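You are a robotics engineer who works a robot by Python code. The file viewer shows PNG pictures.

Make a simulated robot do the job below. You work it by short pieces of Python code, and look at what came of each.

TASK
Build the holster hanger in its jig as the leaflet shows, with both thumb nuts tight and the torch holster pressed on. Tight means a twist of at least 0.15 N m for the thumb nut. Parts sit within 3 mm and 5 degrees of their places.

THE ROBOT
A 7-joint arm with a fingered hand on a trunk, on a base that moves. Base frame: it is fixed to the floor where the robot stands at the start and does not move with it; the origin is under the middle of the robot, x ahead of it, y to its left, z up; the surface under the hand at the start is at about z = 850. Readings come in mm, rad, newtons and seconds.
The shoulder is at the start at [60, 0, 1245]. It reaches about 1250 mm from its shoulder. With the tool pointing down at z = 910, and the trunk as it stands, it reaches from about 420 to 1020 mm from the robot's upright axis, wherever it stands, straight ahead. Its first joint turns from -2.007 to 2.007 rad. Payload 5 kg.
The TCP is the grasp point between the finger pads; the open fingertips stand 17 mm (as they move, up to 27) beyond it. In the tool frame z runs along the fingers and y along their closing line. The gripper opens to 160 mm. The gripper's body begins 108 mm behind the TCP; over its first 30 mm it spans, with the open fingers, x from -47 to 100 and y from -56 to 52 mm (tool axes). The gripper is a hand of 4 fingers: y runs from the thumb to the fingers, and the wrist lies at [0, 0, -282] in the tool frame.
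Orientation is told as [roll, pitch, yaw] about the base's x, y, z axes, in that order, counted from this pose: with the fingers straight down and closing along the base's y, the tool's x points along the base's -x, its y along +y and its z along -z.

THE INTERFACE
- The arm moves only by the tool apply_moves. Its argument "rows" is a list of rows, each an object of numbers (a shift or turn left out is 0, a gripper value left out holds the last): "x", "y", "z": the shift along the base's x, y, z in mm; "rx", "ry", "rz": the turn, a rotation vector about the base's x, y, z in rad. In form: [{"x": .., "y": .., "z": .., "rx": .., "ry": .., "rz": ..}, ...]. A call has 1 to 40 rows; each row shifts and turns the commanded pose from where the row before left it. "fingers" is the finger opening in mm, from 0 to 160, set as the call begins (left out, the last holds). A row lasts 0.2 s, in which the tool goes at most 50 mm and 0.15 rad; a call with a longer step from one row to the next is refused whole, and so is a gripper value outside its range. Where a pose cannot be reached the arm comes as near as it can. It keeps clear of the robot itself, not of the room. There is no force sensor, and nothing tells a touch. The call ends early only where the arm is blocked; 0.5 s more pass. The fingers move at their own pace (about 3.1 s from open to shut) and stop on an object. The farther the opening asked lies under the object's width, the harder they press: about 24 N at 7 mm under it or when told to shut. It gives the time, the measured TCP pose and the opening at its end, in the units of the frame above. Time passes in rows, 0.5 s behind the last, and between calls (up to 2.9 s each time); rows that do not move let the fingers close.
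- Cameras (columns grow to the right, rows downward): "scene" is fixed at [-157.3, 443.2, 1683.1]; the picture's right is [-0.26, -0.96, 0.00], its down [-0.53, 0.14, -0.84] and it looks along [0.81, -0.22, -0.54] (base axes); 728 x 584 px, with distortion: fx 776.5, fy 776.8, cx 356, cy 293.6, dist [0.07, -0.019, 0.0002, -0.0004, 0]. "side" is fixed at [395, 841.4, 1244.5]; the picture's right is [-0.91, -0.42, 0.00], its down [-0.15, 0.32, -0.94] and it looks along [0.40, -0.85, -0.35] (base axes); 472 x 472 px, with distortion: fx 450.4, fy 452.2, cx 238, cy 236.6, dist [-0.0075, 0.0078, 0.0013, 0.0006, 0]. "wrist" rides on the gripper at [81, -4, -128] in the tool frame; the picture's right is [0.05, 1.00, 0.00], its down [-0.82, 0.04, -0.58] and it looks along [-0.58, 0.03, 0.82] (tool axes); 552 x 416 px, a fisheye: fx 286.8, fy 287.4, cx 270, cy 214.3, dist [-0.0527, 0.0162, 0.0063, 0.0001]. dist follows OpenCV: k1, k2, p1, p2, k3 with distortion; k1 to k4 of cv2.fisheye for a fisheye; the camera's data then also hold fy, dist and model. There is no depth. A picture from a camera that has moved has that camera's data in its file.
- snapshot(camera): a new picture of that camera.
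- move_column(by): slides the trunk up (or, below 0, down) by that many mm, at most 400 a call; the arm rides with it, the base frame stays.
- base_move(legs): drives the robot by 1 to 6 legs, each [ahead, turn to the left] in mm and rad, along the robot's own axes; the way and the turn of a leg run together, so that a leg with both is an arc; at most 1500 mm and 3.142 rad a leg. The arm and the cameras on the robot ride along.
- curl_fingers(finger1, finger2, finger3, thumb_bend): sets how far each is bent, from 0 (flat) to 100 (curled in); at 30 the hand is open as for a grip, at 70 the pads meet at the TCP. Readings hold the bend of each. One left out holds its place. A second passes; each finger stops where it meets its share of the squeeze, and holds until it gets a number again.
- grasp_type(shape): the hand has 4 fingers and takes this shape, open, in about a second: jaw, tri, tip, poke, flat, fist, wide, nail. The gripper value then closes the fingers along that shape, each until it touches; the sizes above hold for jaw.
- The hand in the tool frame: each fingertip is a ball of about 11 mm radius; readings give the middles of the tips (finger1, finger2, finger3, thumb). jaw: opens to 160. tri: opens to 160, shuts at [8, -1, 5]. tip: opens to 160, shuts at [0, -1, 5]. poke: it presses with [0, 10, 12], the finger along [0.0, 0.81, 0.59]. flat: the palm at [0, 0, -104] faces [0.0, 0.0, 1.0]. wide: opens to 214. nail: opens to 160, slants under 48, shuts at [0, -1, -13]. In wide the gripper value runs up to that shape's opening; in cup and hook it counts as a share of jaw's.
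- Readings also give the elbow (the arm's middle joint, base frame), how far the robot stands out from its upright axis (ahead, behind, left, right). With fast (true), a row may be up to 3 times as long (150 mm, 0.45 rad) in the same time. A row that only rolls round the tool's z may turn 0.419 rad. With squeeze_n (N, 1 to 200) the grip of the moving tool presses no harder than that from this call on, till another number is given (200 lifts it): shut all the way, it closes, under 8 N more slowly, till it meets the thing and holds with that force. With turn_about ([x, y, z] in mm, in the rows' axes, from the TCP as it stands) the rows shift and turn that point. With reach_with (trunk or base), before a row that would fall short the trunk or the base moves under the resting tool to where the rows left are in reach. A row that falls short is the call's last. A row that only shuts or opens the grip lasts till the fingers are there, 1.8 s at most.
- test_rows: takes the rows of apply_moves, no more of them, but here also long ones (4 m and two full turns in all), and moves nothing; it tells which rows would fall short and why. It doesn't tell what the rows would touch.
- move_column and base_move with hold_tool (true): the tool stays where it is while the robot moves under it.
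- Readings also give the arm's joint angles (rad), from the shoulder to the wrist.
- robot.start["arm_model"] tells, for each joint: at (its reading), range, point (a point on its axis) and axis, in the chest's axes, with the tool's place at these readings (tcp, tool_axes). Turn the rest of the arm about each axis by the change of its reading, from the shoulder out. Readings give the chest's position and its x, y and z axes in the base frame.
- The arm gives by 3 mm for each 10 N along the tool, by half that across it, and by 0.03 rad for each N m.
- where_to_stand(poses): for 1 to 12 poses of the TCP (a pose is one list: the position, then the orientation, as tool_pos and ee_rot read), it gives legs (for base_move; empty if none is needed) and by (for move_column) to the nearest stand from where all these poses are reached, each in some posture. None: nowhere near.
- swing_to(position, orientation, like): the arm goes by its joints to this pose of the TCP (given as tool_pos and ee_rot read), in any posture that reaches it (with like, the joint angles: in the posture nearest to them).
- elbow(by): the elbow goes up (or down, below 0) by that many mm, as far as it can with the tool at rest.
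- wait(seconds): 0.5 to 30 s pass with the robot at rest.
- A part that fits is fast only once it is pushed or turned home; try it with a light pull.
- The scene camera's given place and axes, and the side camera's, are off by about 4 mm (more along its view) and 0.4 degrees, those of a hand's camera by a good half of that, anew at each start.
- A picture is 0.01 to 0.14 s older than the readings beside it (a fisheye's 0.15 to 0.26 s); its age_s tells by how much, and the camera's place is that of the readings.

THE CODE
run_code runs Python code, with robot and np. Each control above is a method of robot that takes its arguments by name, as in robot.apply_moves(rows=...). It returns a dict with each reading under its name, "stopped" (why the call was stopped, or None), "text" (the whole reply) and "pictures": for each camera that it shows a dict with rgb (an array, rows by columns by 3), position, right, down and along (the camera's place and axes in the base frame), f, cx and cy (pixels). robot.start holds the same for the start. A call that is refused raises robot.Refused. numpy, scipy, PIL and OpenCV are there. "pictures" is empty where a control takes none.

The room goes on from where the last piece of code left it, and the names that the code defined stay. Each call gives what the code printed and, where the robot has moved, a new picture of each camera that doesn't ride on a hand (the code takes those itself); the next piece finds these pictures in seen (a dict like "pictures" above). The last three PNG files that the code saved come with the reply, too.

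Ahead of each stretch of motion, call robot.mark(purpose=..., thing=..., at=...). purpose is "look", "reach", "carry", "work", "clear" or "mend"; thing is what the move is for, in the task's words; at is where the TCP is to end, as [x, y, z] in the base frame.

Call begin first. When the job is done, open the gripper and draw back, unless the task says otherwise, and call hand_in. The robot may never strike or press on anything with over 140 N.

Request:
begin()

```text
The code runs in /workdir/runs/start0.
clock: 0.0
tool_pos: [726.8, 11.9, 1093.3]
ee_rot: [0.001, 0.001, -0.001]
grip_width: 160.0
shape: jaw
bend: [30.0, 30.0, 30.0, 30.0]
fingertips: [[29.7, 90.0, 6.9], [0.4, 89.6, 7.4], [-30.4, 89.6, 6.2], [0.1, -91.5, 4.6]]
joint angles: [0.183, 0.555, 0.265, 1.759, -0.185, 0.852, -1.403]
elbow: [359.0, -41.5, 1646.1]
trunk travel left (down, up): [-600.0, 390.0]
robot x, y, heading: [-1.5, 0.7, 0.005]
stands out: [787.0, 310.0, 350.0, 350.0]
chest position: [-0.4, 0.6, 1244.5]
chest axes: [[1.0, 0.0, -0.0001], [0.0, 1.0, -0.0001], [0.0001, 0.0001, 1.0]]
at 0 s; pictures: scene, side
```

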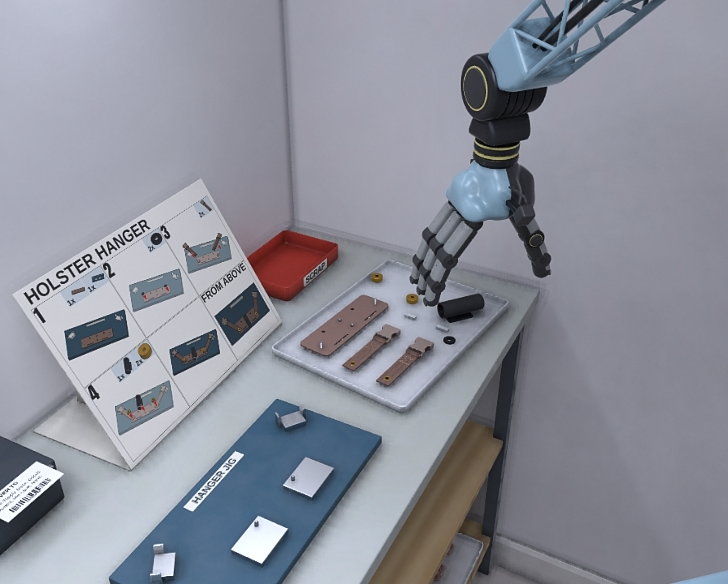

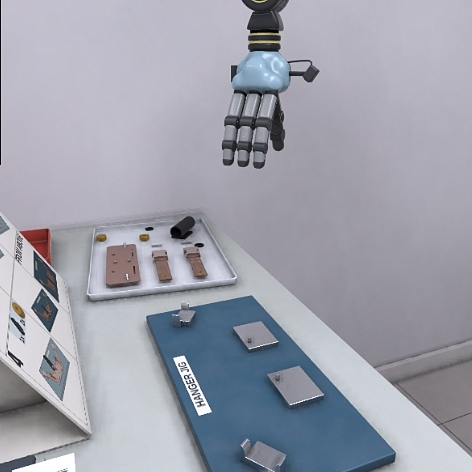

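```python
import numpy as np, cv2, os
from PIL import Image
print(robot.start.keys())
print({k:v for k,v in robot.start.items() if k not in('pictures',)})
P=robot.start['pictures']
for k,v in P.items():
    print(k,{a:(b if a!='rgb' else b.shape) for a,b in v.items()})
def save(img,name,box=None,s=1):
    im=Image.fromarray(np.asarray(img).astype(np.uint8))
    if box: im=im.crop(box)
    if s!=1: im=im.resize((int(im.width*s),int(im.height*s)),Image.BICUBIC)
    im.save(name)
w=robot.snapshot(camera='wrist')
print(w.keys()); 
W=w['pictures']['wrist']
print({a:(b if a!='rgb' else b.shape) for a,b in W.items()})
save(W['rgb'],'w.png',s=2)
save(P['scene']['rgb'],'leaf.png',(0,165,300,480),4)
save(P['scene']['rgb'],'tray.png',(260,240,530,430),5)
print(os.getcwd(),os.listdir('.'))
```

```text
dict_keys(['stopped', 'text', 'clock', 'tool_pos', 'ee_rot', 'grip_width', 'shape', 'bend', 'fingertips', 'joint angles', 'elbow', 'trunk travel left (down, up)', 'robot x, y, heading', 'stands out', 'chest position', 'chest axes', 'pictures', 'arm_model'])
{'stopped': None, 'text': 'clock: 0.0\ntool_pos: [726.8, 11.9, 1093.3]\nee_rot: [0.001, 0.001, -0.001]\ngrip_width: 160.0\nshape: jaw\nbend: [30.0, 30.0, 30.0, 30.0]\nfingertips: [[29.7, 90.0, 6.9], [0.4, 89.6, 7.4], [-30.4, 89.6, 6.2], [0.1, -91.5, 4.6]]\njoint angles: [0.183, 0.555, 0.265, 1.759, -0.185, 0.852, -1.403]\nelbow: [359.0, -41.5, 1646.1]\ntrunk travel left (down, up): [-600.0, 390.0]\nrobot x, y, heading: [-1.5, 0.7, 0.005]\nstands out: [787.0, 310.0, 350.0, 350.0]\nchest position: [-0.4, 0.6, 1244.5]\nchest axes: [[1.0, 0.0, -0.0001], [0.0, 1.0, -0.0001], [0.0001, 0.0001, 1.0]]', 'clock': 0.0, 'tool_pos': [726.8, 11.9, 1093.3], 'ee_rot': [0.001, 0.001, -0.001], 'grip_width': 160.0, 'shape': 'jaw', 'bend': [30.0, 30.0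, 30.0, 30.0], 'fingertips': [[29.7, 90.0, 6.9], [0.4, 89.6, 7.4], [-30.4, 89.6, 6.2], [0.1, -91.5, 4.6]], 'joint angles': [0.183, 0.555, 0.265, 1.759, -0.185, 0.852, -1.403], 'elbow': [359.0, -41.5, 1646.1], 'trunk travel left (down, up)': [-600.0, 390.0], 'robot x, y, heading': [-1.5, 0.7, 0.005], 'stands out': [787.0, 310.0, 350.0, 350.0], 'chest position': [-0.4, 0.6, 1244.5], 'chest axes': [[1.0, 0.0, -0.0001], [0.0, 1.0, -0.0001], [0.0001, 0.0001, 1.0]], 'arm_model': {'at': [0.18274, 0.55571, 0.26564, 1.75912, -0.18535, 0.8512, -1.40359], 'range': [[-1.95477, 1.95477], [-0.31416, 2.70526], [-2.56563, 2.56563], [0.03491, 2.56563], [-2.86234, 2.86234], [-2.00713, 2.00713], [-3.00197, 3.00197]], 'point': [[59.9, -0.1, -99.9], [59.9, -0.1, 0.1], [137.6, -14.4, 127.3], [355.7, -43.3, 402.2], [494.0, -28.0, 336.9], [726.4, 11.3, 130.5], [726.4, 11.3, 60.5]], 'axis': [[0.0001, 0.0001, -1.0], [0.1818, 0.9833, 0.0001], [0.5187, -0.0959, 0.8495], [-0.044, 0.9894, 0.1386], [0.7416, 0.1253, -0.659], [-0.1666, 0.986, 0.0], [0.0001, 0.0, -1.0]], 'slides': [False, False, False, False, False, False, False], 'tcp': [726.4, 11.3, -151.3], 'tool_axes': [[-1.0, 0.0, -0.0001], [0.0, 1.0, 0.0], [0.0001, 0.0, -1.0]]}}
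scene {'position': array([-157.3,  443.2, 1683.1]), 'right': array([-0.2628, -0.9649,  0.    ]), 'down': array([-0.5257,  0.1432, -0.8385]), 'along': array([ 0.8091, -0.2204, -0.5448]), 'f': 776.5, 'cx': 356.0, 'cy': 293.6, 'fy': 776.8, 'dist': array([ 0.07  , -0.019 ,  0.0002, -0.0004,  0.    ]), 'model': 'radial', 'age_s': 0.095, 'rgb': (584, 728, 3)}
wrist {'position': array([ 645.1,    7.8, 1221.9]), 'right': array([-4.990e-02,  9.988e-01,  2.000e-04]), 'down': array([0.8154, 0.0406, 0.5774]), 'along': array([ 0.5768,  0.029 , -0.8164]), 'f': 286.8, 'cx': 270.0, 'cy': 214.3, 'fy': 287.4, 'dist': array([-0.0527,  0.0162,  0.0063,  0.0001]), 'model': 'fisheye', 'age_s': 0.229, 'rgb': (416, 552, 3)}
side {'position': array([ 395. ,  841.4, 1244.5]), 'right': array([-0.906 , -0.4233,  0.    ]), 'down': array([-0.1486,  0.318 , -0.9364]), 'along': array([ 0.3964, -0.8483, -0.351 ]), 'f': 450.4, 'cx': 238.0, 'cy': 236.6, 'fy': 452.2, 'dist': array([-0.0075,  0.0078,  0.0013,  0.0006,  0.    ]), 'model': 'radial', 'age_s': 0.08, 'rgb': (472, 472, 3)}
dict_keys(['stopped', 'text', 'taken', 'pictures'])
{'position': array([ 645.1,    7.8, 1221.9]), 'right': array([-4.990e-02,  9.988e-01,  2.000e-04]), 'down': array([0.8154, 0.0406, 0.5774]), 'along': array([ 0.5768,  0.029 , -0.8164]), 'f': 286.8, 'cx': 270.0, 'cy': 214.3, 'fy': 287.4, 'dist': array([-0.0527,  0.0162,  0.0063,  0.0001]), 'model': 'fisheye', 'age_s': 0.229, 'rgb': (416, 552, 3)}
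/workdir/runs/start0 ['now.json', '.link', 'tray.png', 'leaf.png', '.new', '.mark', 'w.png', '.shown', 'printed.txt', 'pics']
at 0 s; pictures: w.png, leaf.png, tray.png
```

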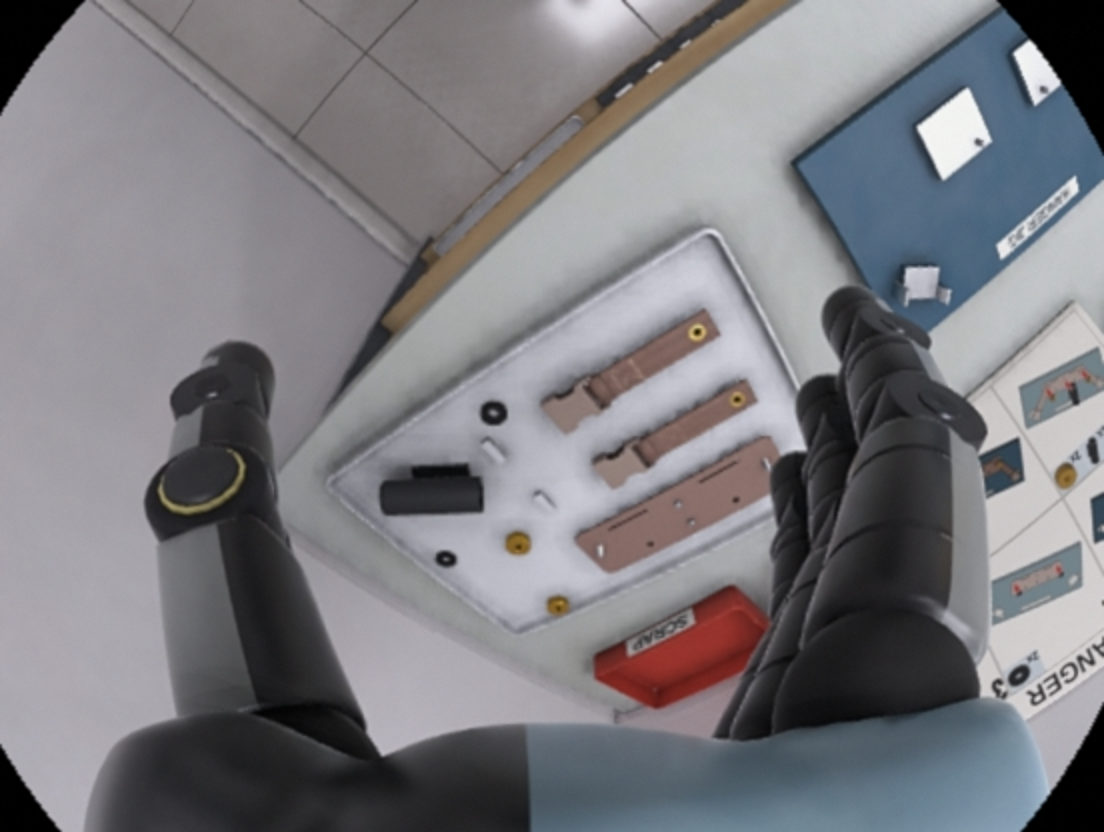

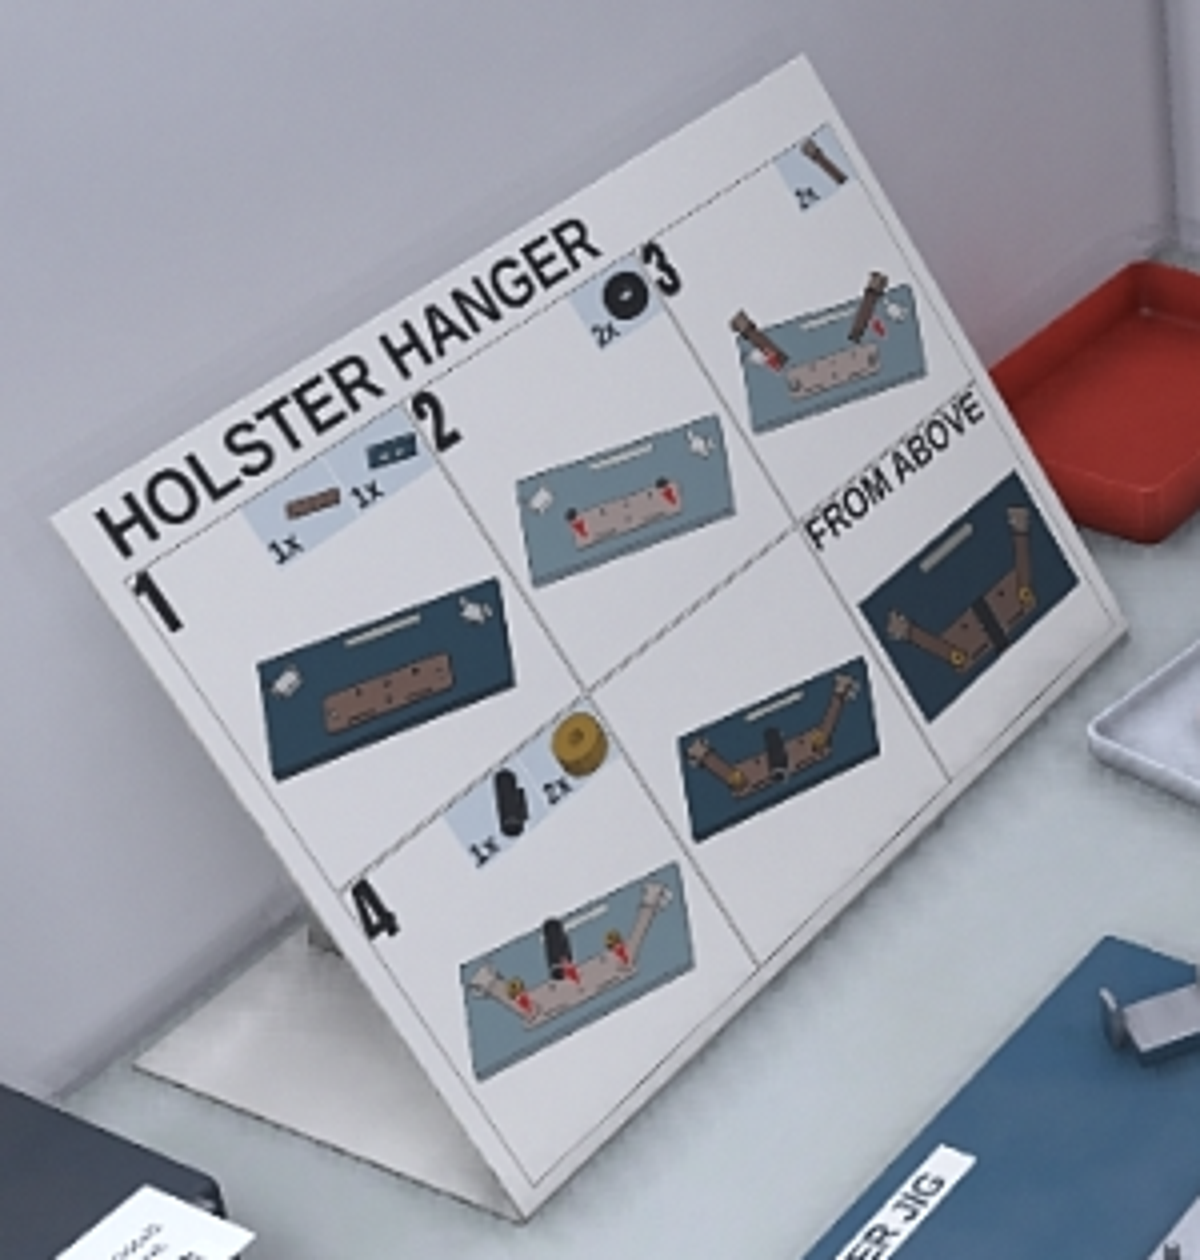

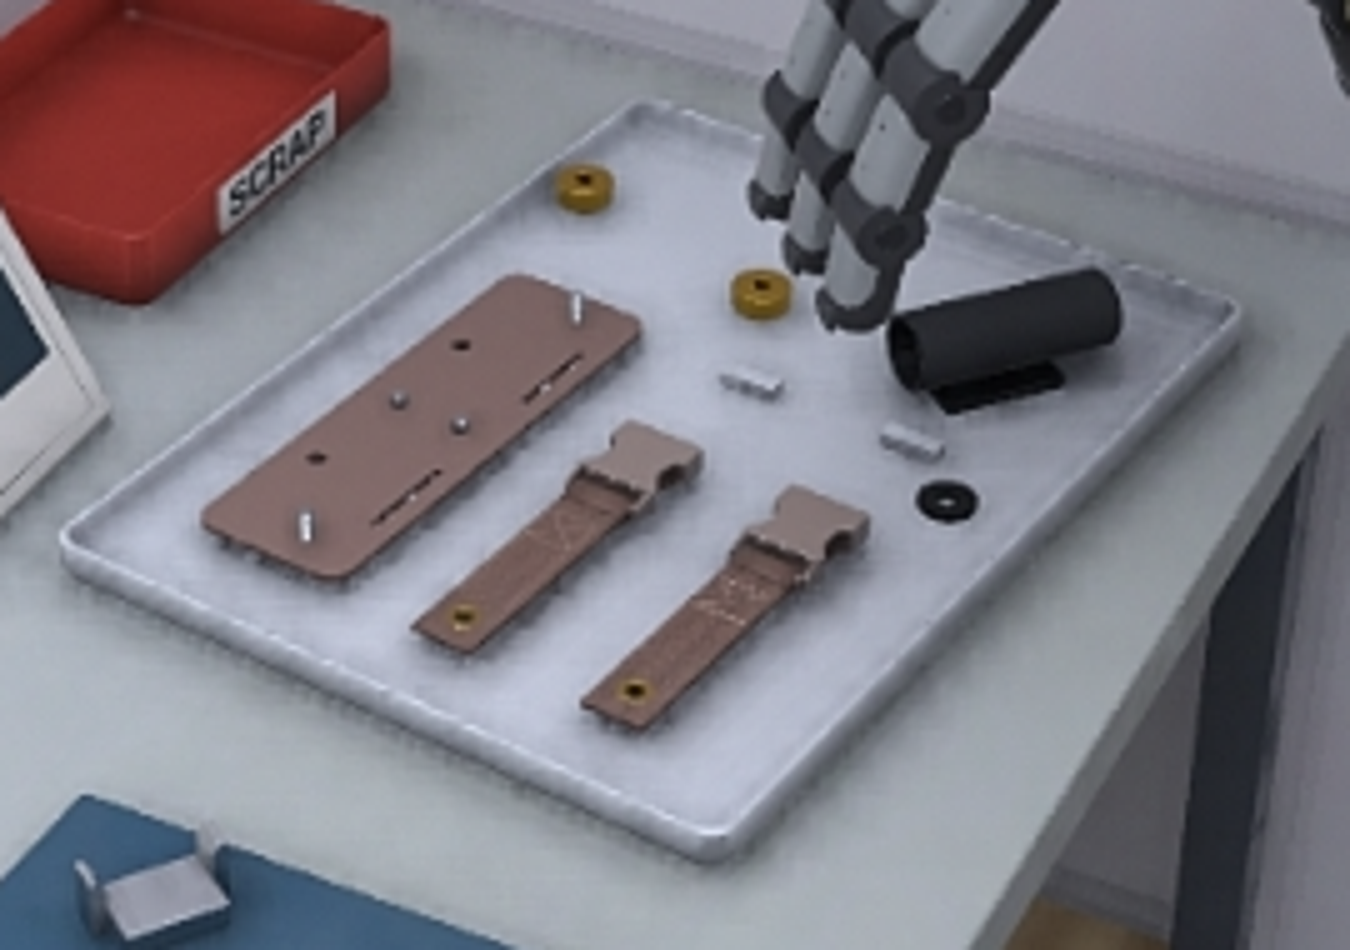

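```python
def snap(cam,n=1):
    ps=[robot.snapshot(camera=cam)['pictures'][cam] for i in range(n)]
    c=dict(ps[-1]); c['rgb']=np.mean([p['rgb'].astype(float) for p in ps],0)
    c['all']=[p['rgb'] for p in ps]
    return c
def Rc(c): return np.array([c['right'],c['down'],c['along']],float)
def Kc(c): return np.array([[c['f'],0,c['cx']],[0,c['fy'],c['cy']],[0,0,1.]])
def proj(c,X):
    X=np.atleast_2d(np.asarray(X,float)); q=(X-c['position'])@Rc(c).T
    d=c['dist']
    if c['model']=='fisheye':
        r=np.hypot(q[:,0],q[:,1]); th=np.arctan2(r,q[:,2])
        td=th*(1+d[0]*th**2+d[1]*th**4+d[2]*th**6+d[3]*th**8)
        s=td/np.maximum(r,1e-9); x=q[:,0]*s;y=q[:,1]*s
    else:
        a=q[:,0]/q[:,2];b=q[:,1]/q[:,2];r2=a*a+b*b
        k=1+d[0]*r2+d[1]*r2**2+d[4]*r2**3
        x=a*k+2*d[2]*a*b+d[3]*(r2+2*a*a); y=b*k+d[2]*(r2+2*b*b)+2*d[3]*a*b
    return np.stack([c['f']*x+c['cx'],c['fy']*y+c['cy']],1)
def ray(c,uv):
    uv=np.atleast_2d(np.asarray(uv,float)); d=c['dist']
    if c['model']=='fisheye':
        x=(uv[:,0]-c['cx'])/c['f'];y=(uv[:,1]-c['cy'])/c['fy'];td=np.hypot(x,y);th=td.copy()
        for i in range(20):
            f=th*(1+d[0]*th**2+d[1]*th**4+d[2]*th**6+d[3]*th**8)-td
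            th=th-f/(1+3*d[0]*th**2+5*d[1]*th**4+7*d[2]*th**6+9*d[3]*th**8)
        s=np.sin(th)/np.maximum(td,1e-9); q=np.stack([x*s,y*s,np.cos(th)],1)
    else:
        p=cv2.undistortPoints(uv.reshape(-1,1,2),Kc(c),np.array(d)).reshape(-1,2)
        q=np.c_[p,np.ones(len(p))]
    v=q@Rc(c); return v/np.linalg.norm(v,axis=1)[:,None]
def onz(c,uv,z):
    v=ray(c,uv); return c['position']+v*((z-c['position'][2])/v[:,2])[:,None]
def tri(obs):
    A=np.zeros((3,3));b=np.zeros(3)
    for c,uv in obs:
        v=ray(c,uv)[0];M=np.eye(3)-np.outer(v,v);A+=M;b+=M@c['position']
    X=np.linalg.solve(A,b)
    return X,[np.round(proj(c,X)[0]-np.array(uv),2) for c,uv in obs]
np.set_printoptions(suppress=True,precision=3,linewidth=150)
S0=snap('scene',12);D0=snap('side',12);W0=snap('wrist',12)
print(np.std(np.array(S0['all']).astype(float),0).mean(),np.std(np.array(D0['all']).astype(float),0).mean(),np.std(np.array(W0['all']).astype(float),0).mean())
src=np.float32([[50/4,515/4+165],[805/4,53/4+165],[1127/4,630/4+165],[527/4,1218/4+165]])-0.375
dst=np.float32([[0,0],[1800,0],[1800,1300],[0,1300]])
H=cv2.getPerspectiveTransform(src,dst)
L=cv2.warpPerspective(S0['rgb'].astype(np.float32),H,(1800,1300),flags=cv2.INTER_LANCZOS4)
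save(np.clip(L*1.25,0,255),'leafr.png')
save(np.clip(S0['rgb'],0,255),'jig.png',(100,385,400,584),5)
save(np.clip(D0['rgb'],0,255),'side.png',(70,195,410,472),4.5)
```

```text
0.7152698859618978 0.7479236083365222 4.721694776764688
at 0 s; pictures: leafr.png, jig.png, side.png
```

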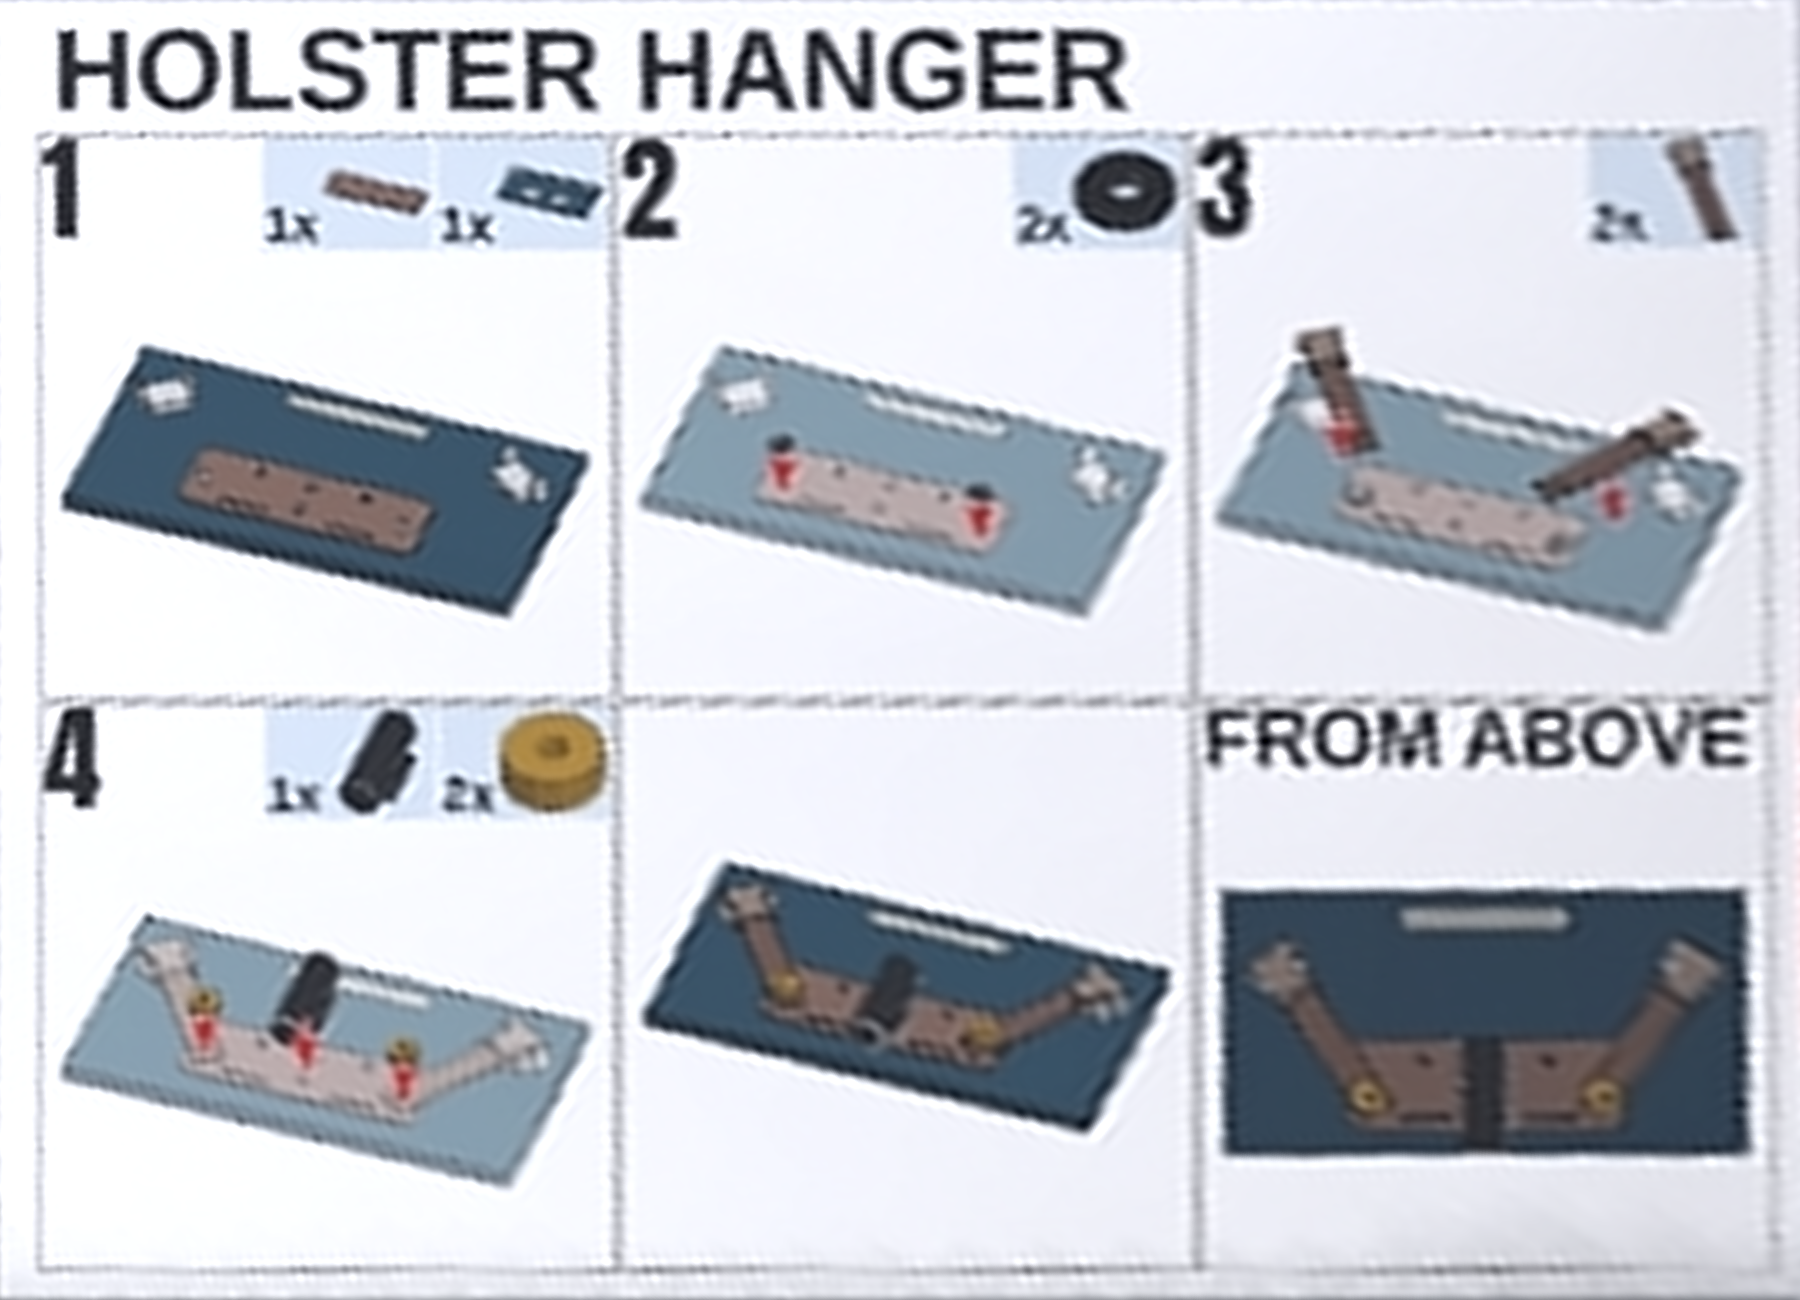

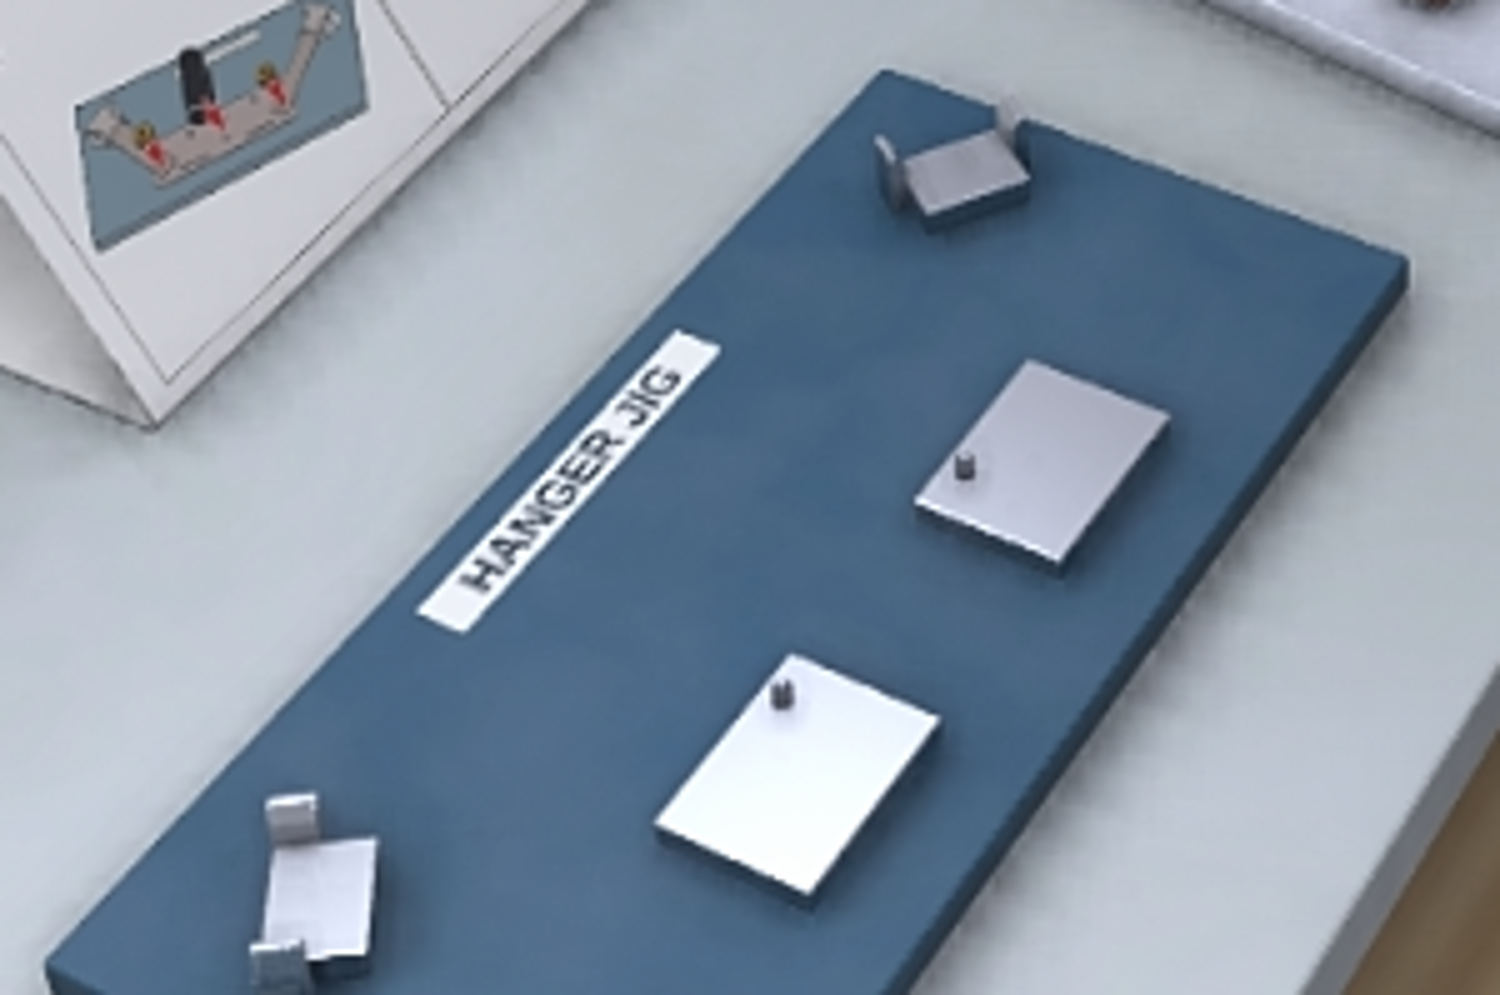

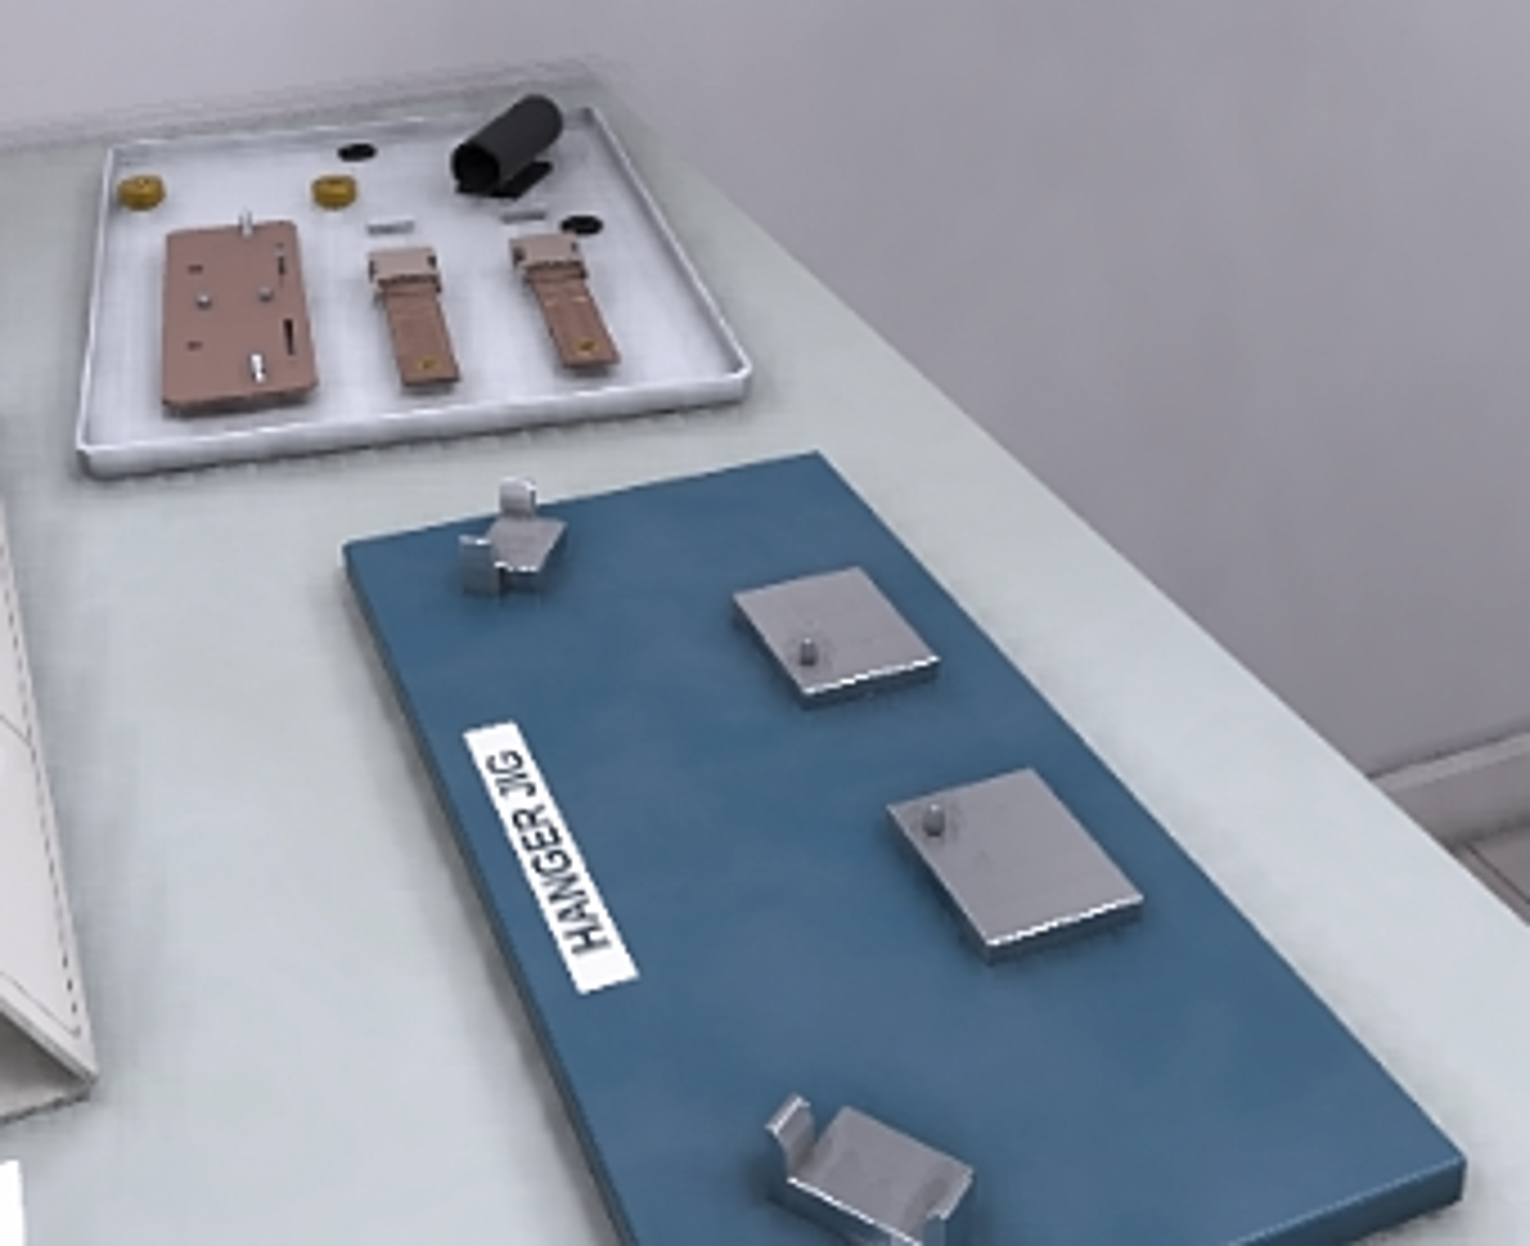

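```python
def zoom(c,name,box,s,gain=1.0,gamma=1.0,pts=None,grid=10):
    img=np.clip(255*(np.clip(c['rgb']*gain,0,255)/255.)**gamma,0,255).astype(np.float32)
    x0,y0,x1,y1=box
    M=np.float32([[1/s,0,x0],[0,1/s,y0]])
    o=cv2.warpAffine(img,M,(int((x1-x0)*s),int((y1-y0)*s)),flags=cv2.INTER_CUBIC|cv2.WARP_INVERSE_MAP)
    o=np.ascontiguousarray(np.clip(o,0,255).astype(np.uint8))
    if grid:
        for u in range(int(np.ceil(x0/grid))*grid,int(x1),grid):
            U=int(round((u-x0)*s)); cv2.line(o,(U,0),(U,8),(255,0,0),1); cv2.putText(o,str(u),(U+2,20),0,0.4,(255,0,0),1)
        for v in range(int(np.ceil(y0/grid))*grid,int(y1),grid):
            V=int(round((v-y0)*s)); cv2.line(o,(0,V),(8,V),(255,0,0),1); cv2.putText(o,str(v),(10,V+4),0,0.4,(255,0,0),1)
    if pts is not None:
        for p in np.atleast_2d(pts):
            U,V=int(round((p[0]-x0)*s)),int(round((p[1]-y0)*s))
            cv2.drawMarker(o,(U,V),(0,255,0),cv2.MARKER_CROSS,9,1)
    Image.fromarray(o).save(name)
zoom(W0,'a.png',(155,100,415,330),6)
zoom(W0,'b.png',(385,0,552,180),7)
zoom(D0,'c.png',(80,205,245,305),10)
```

```text
at 0 s; pictures: a.png, b.png, c.png
```

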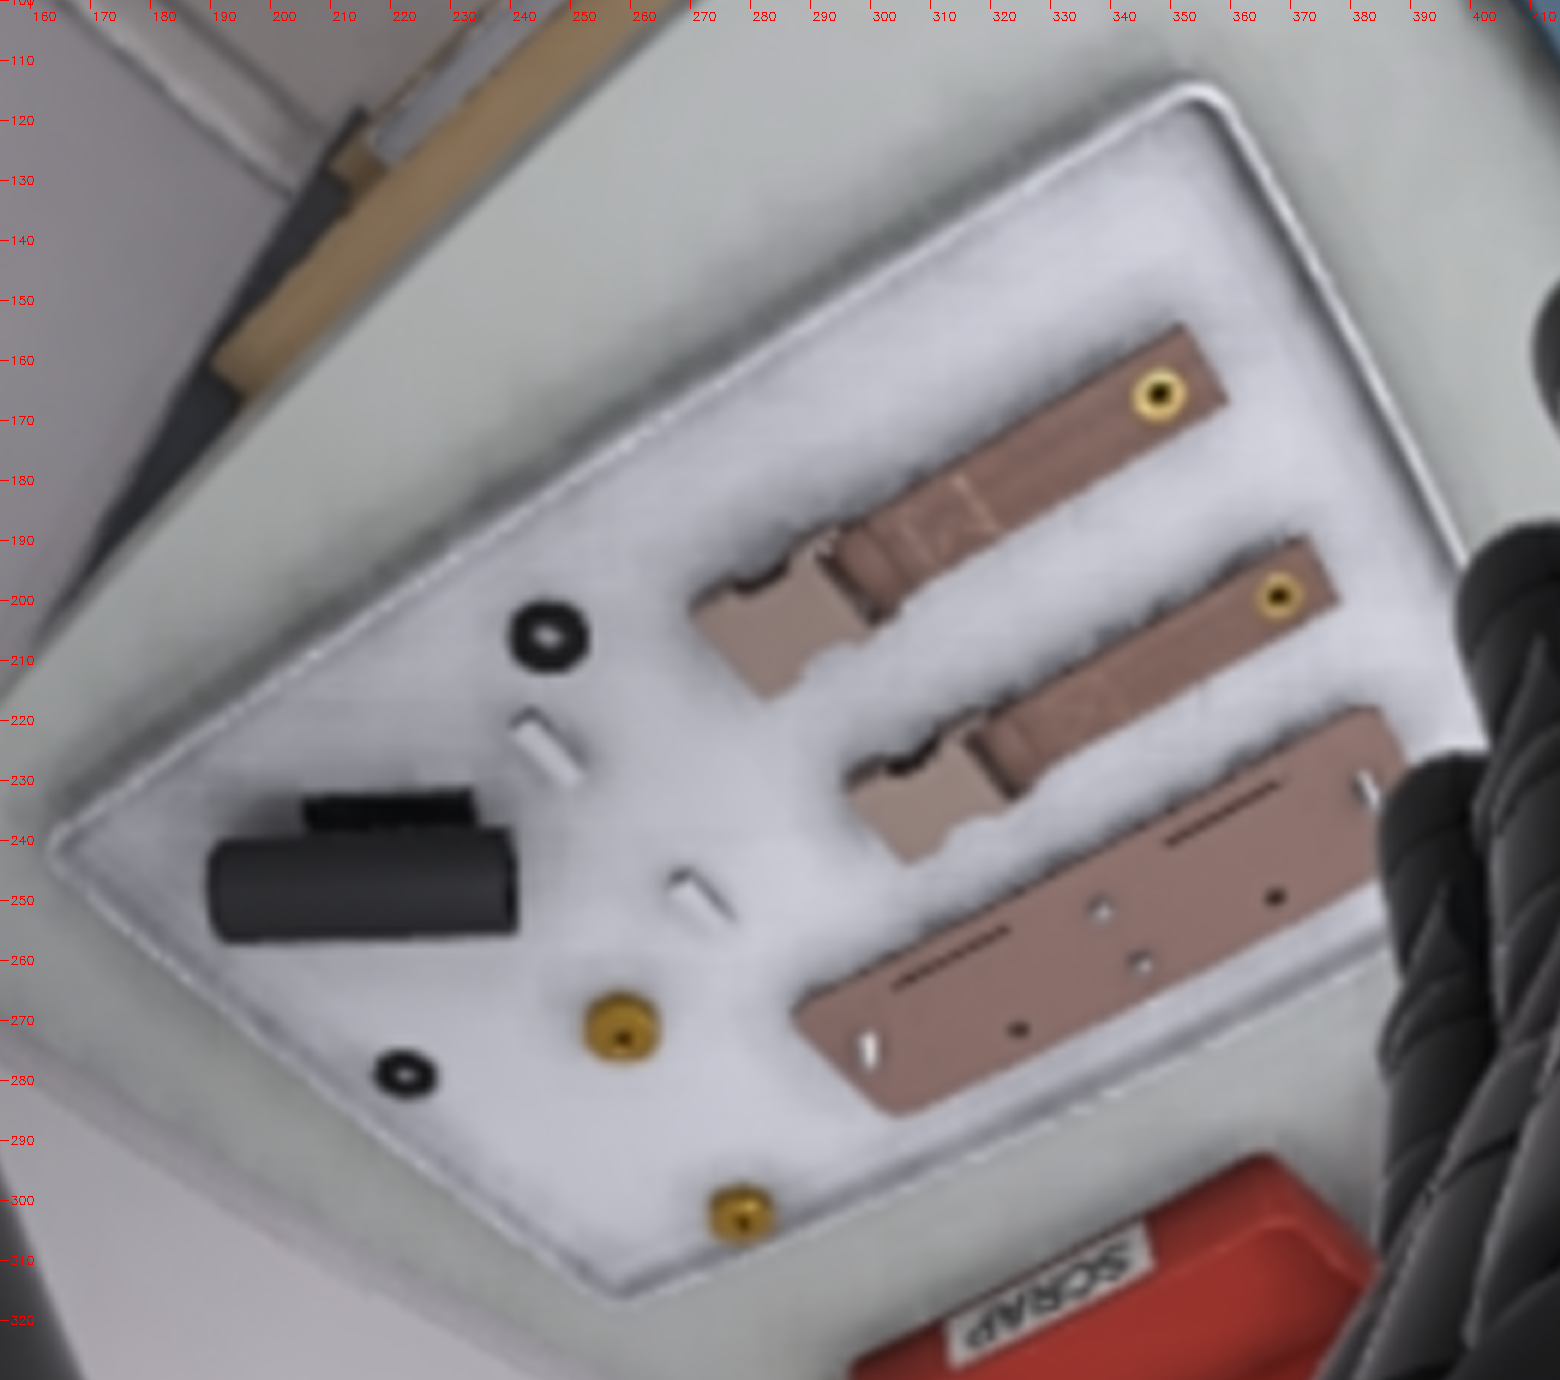

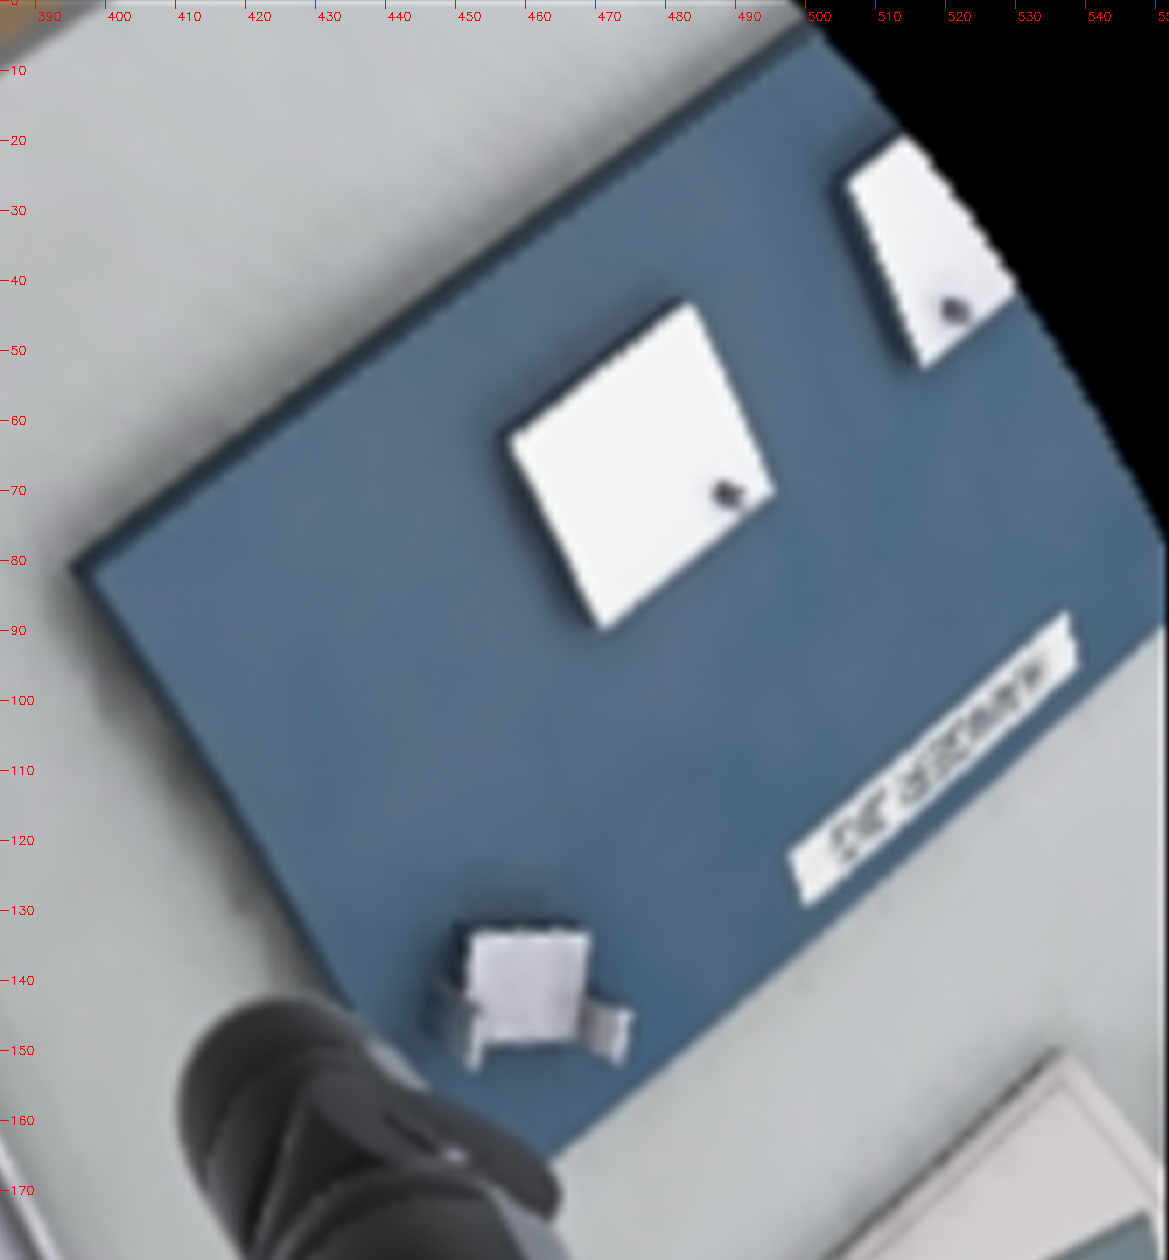

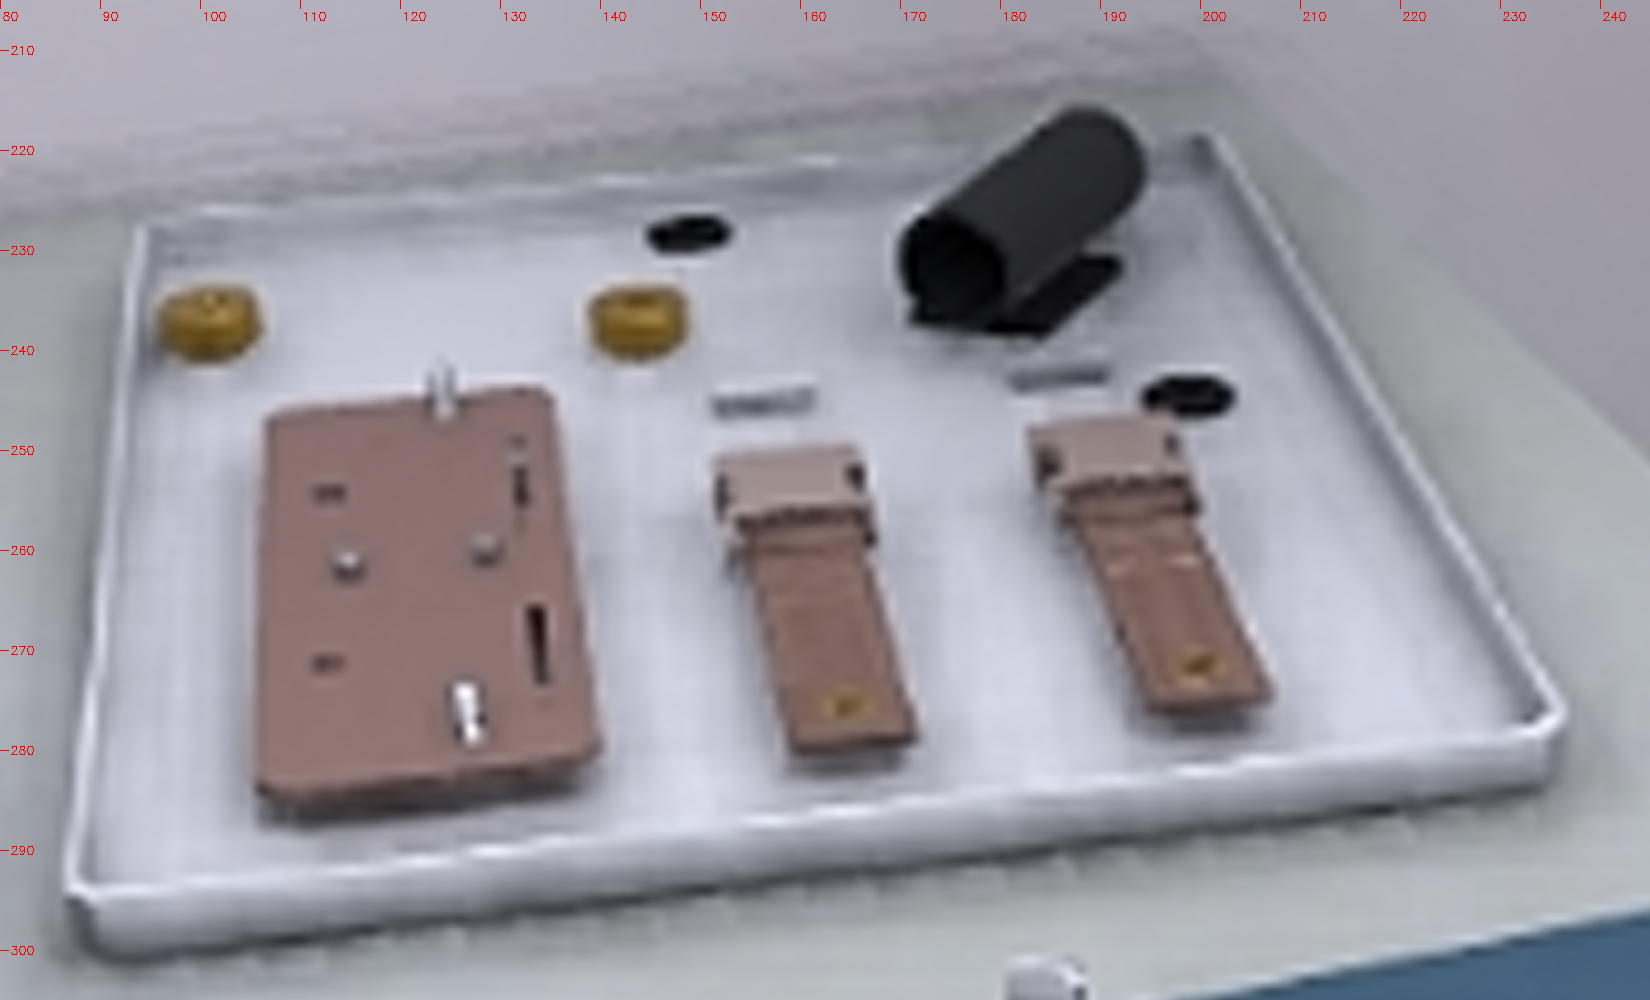

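```python
zoom(S0,'a.png',(290,260,500,400),7.5)
zoom(S0,'b.png',(140,395,390,584),6)
zoom(D0,'c.png',(140,290,400,472),6)
```

```text
at 0 s; pictures: a.png, b.png, c.png
```

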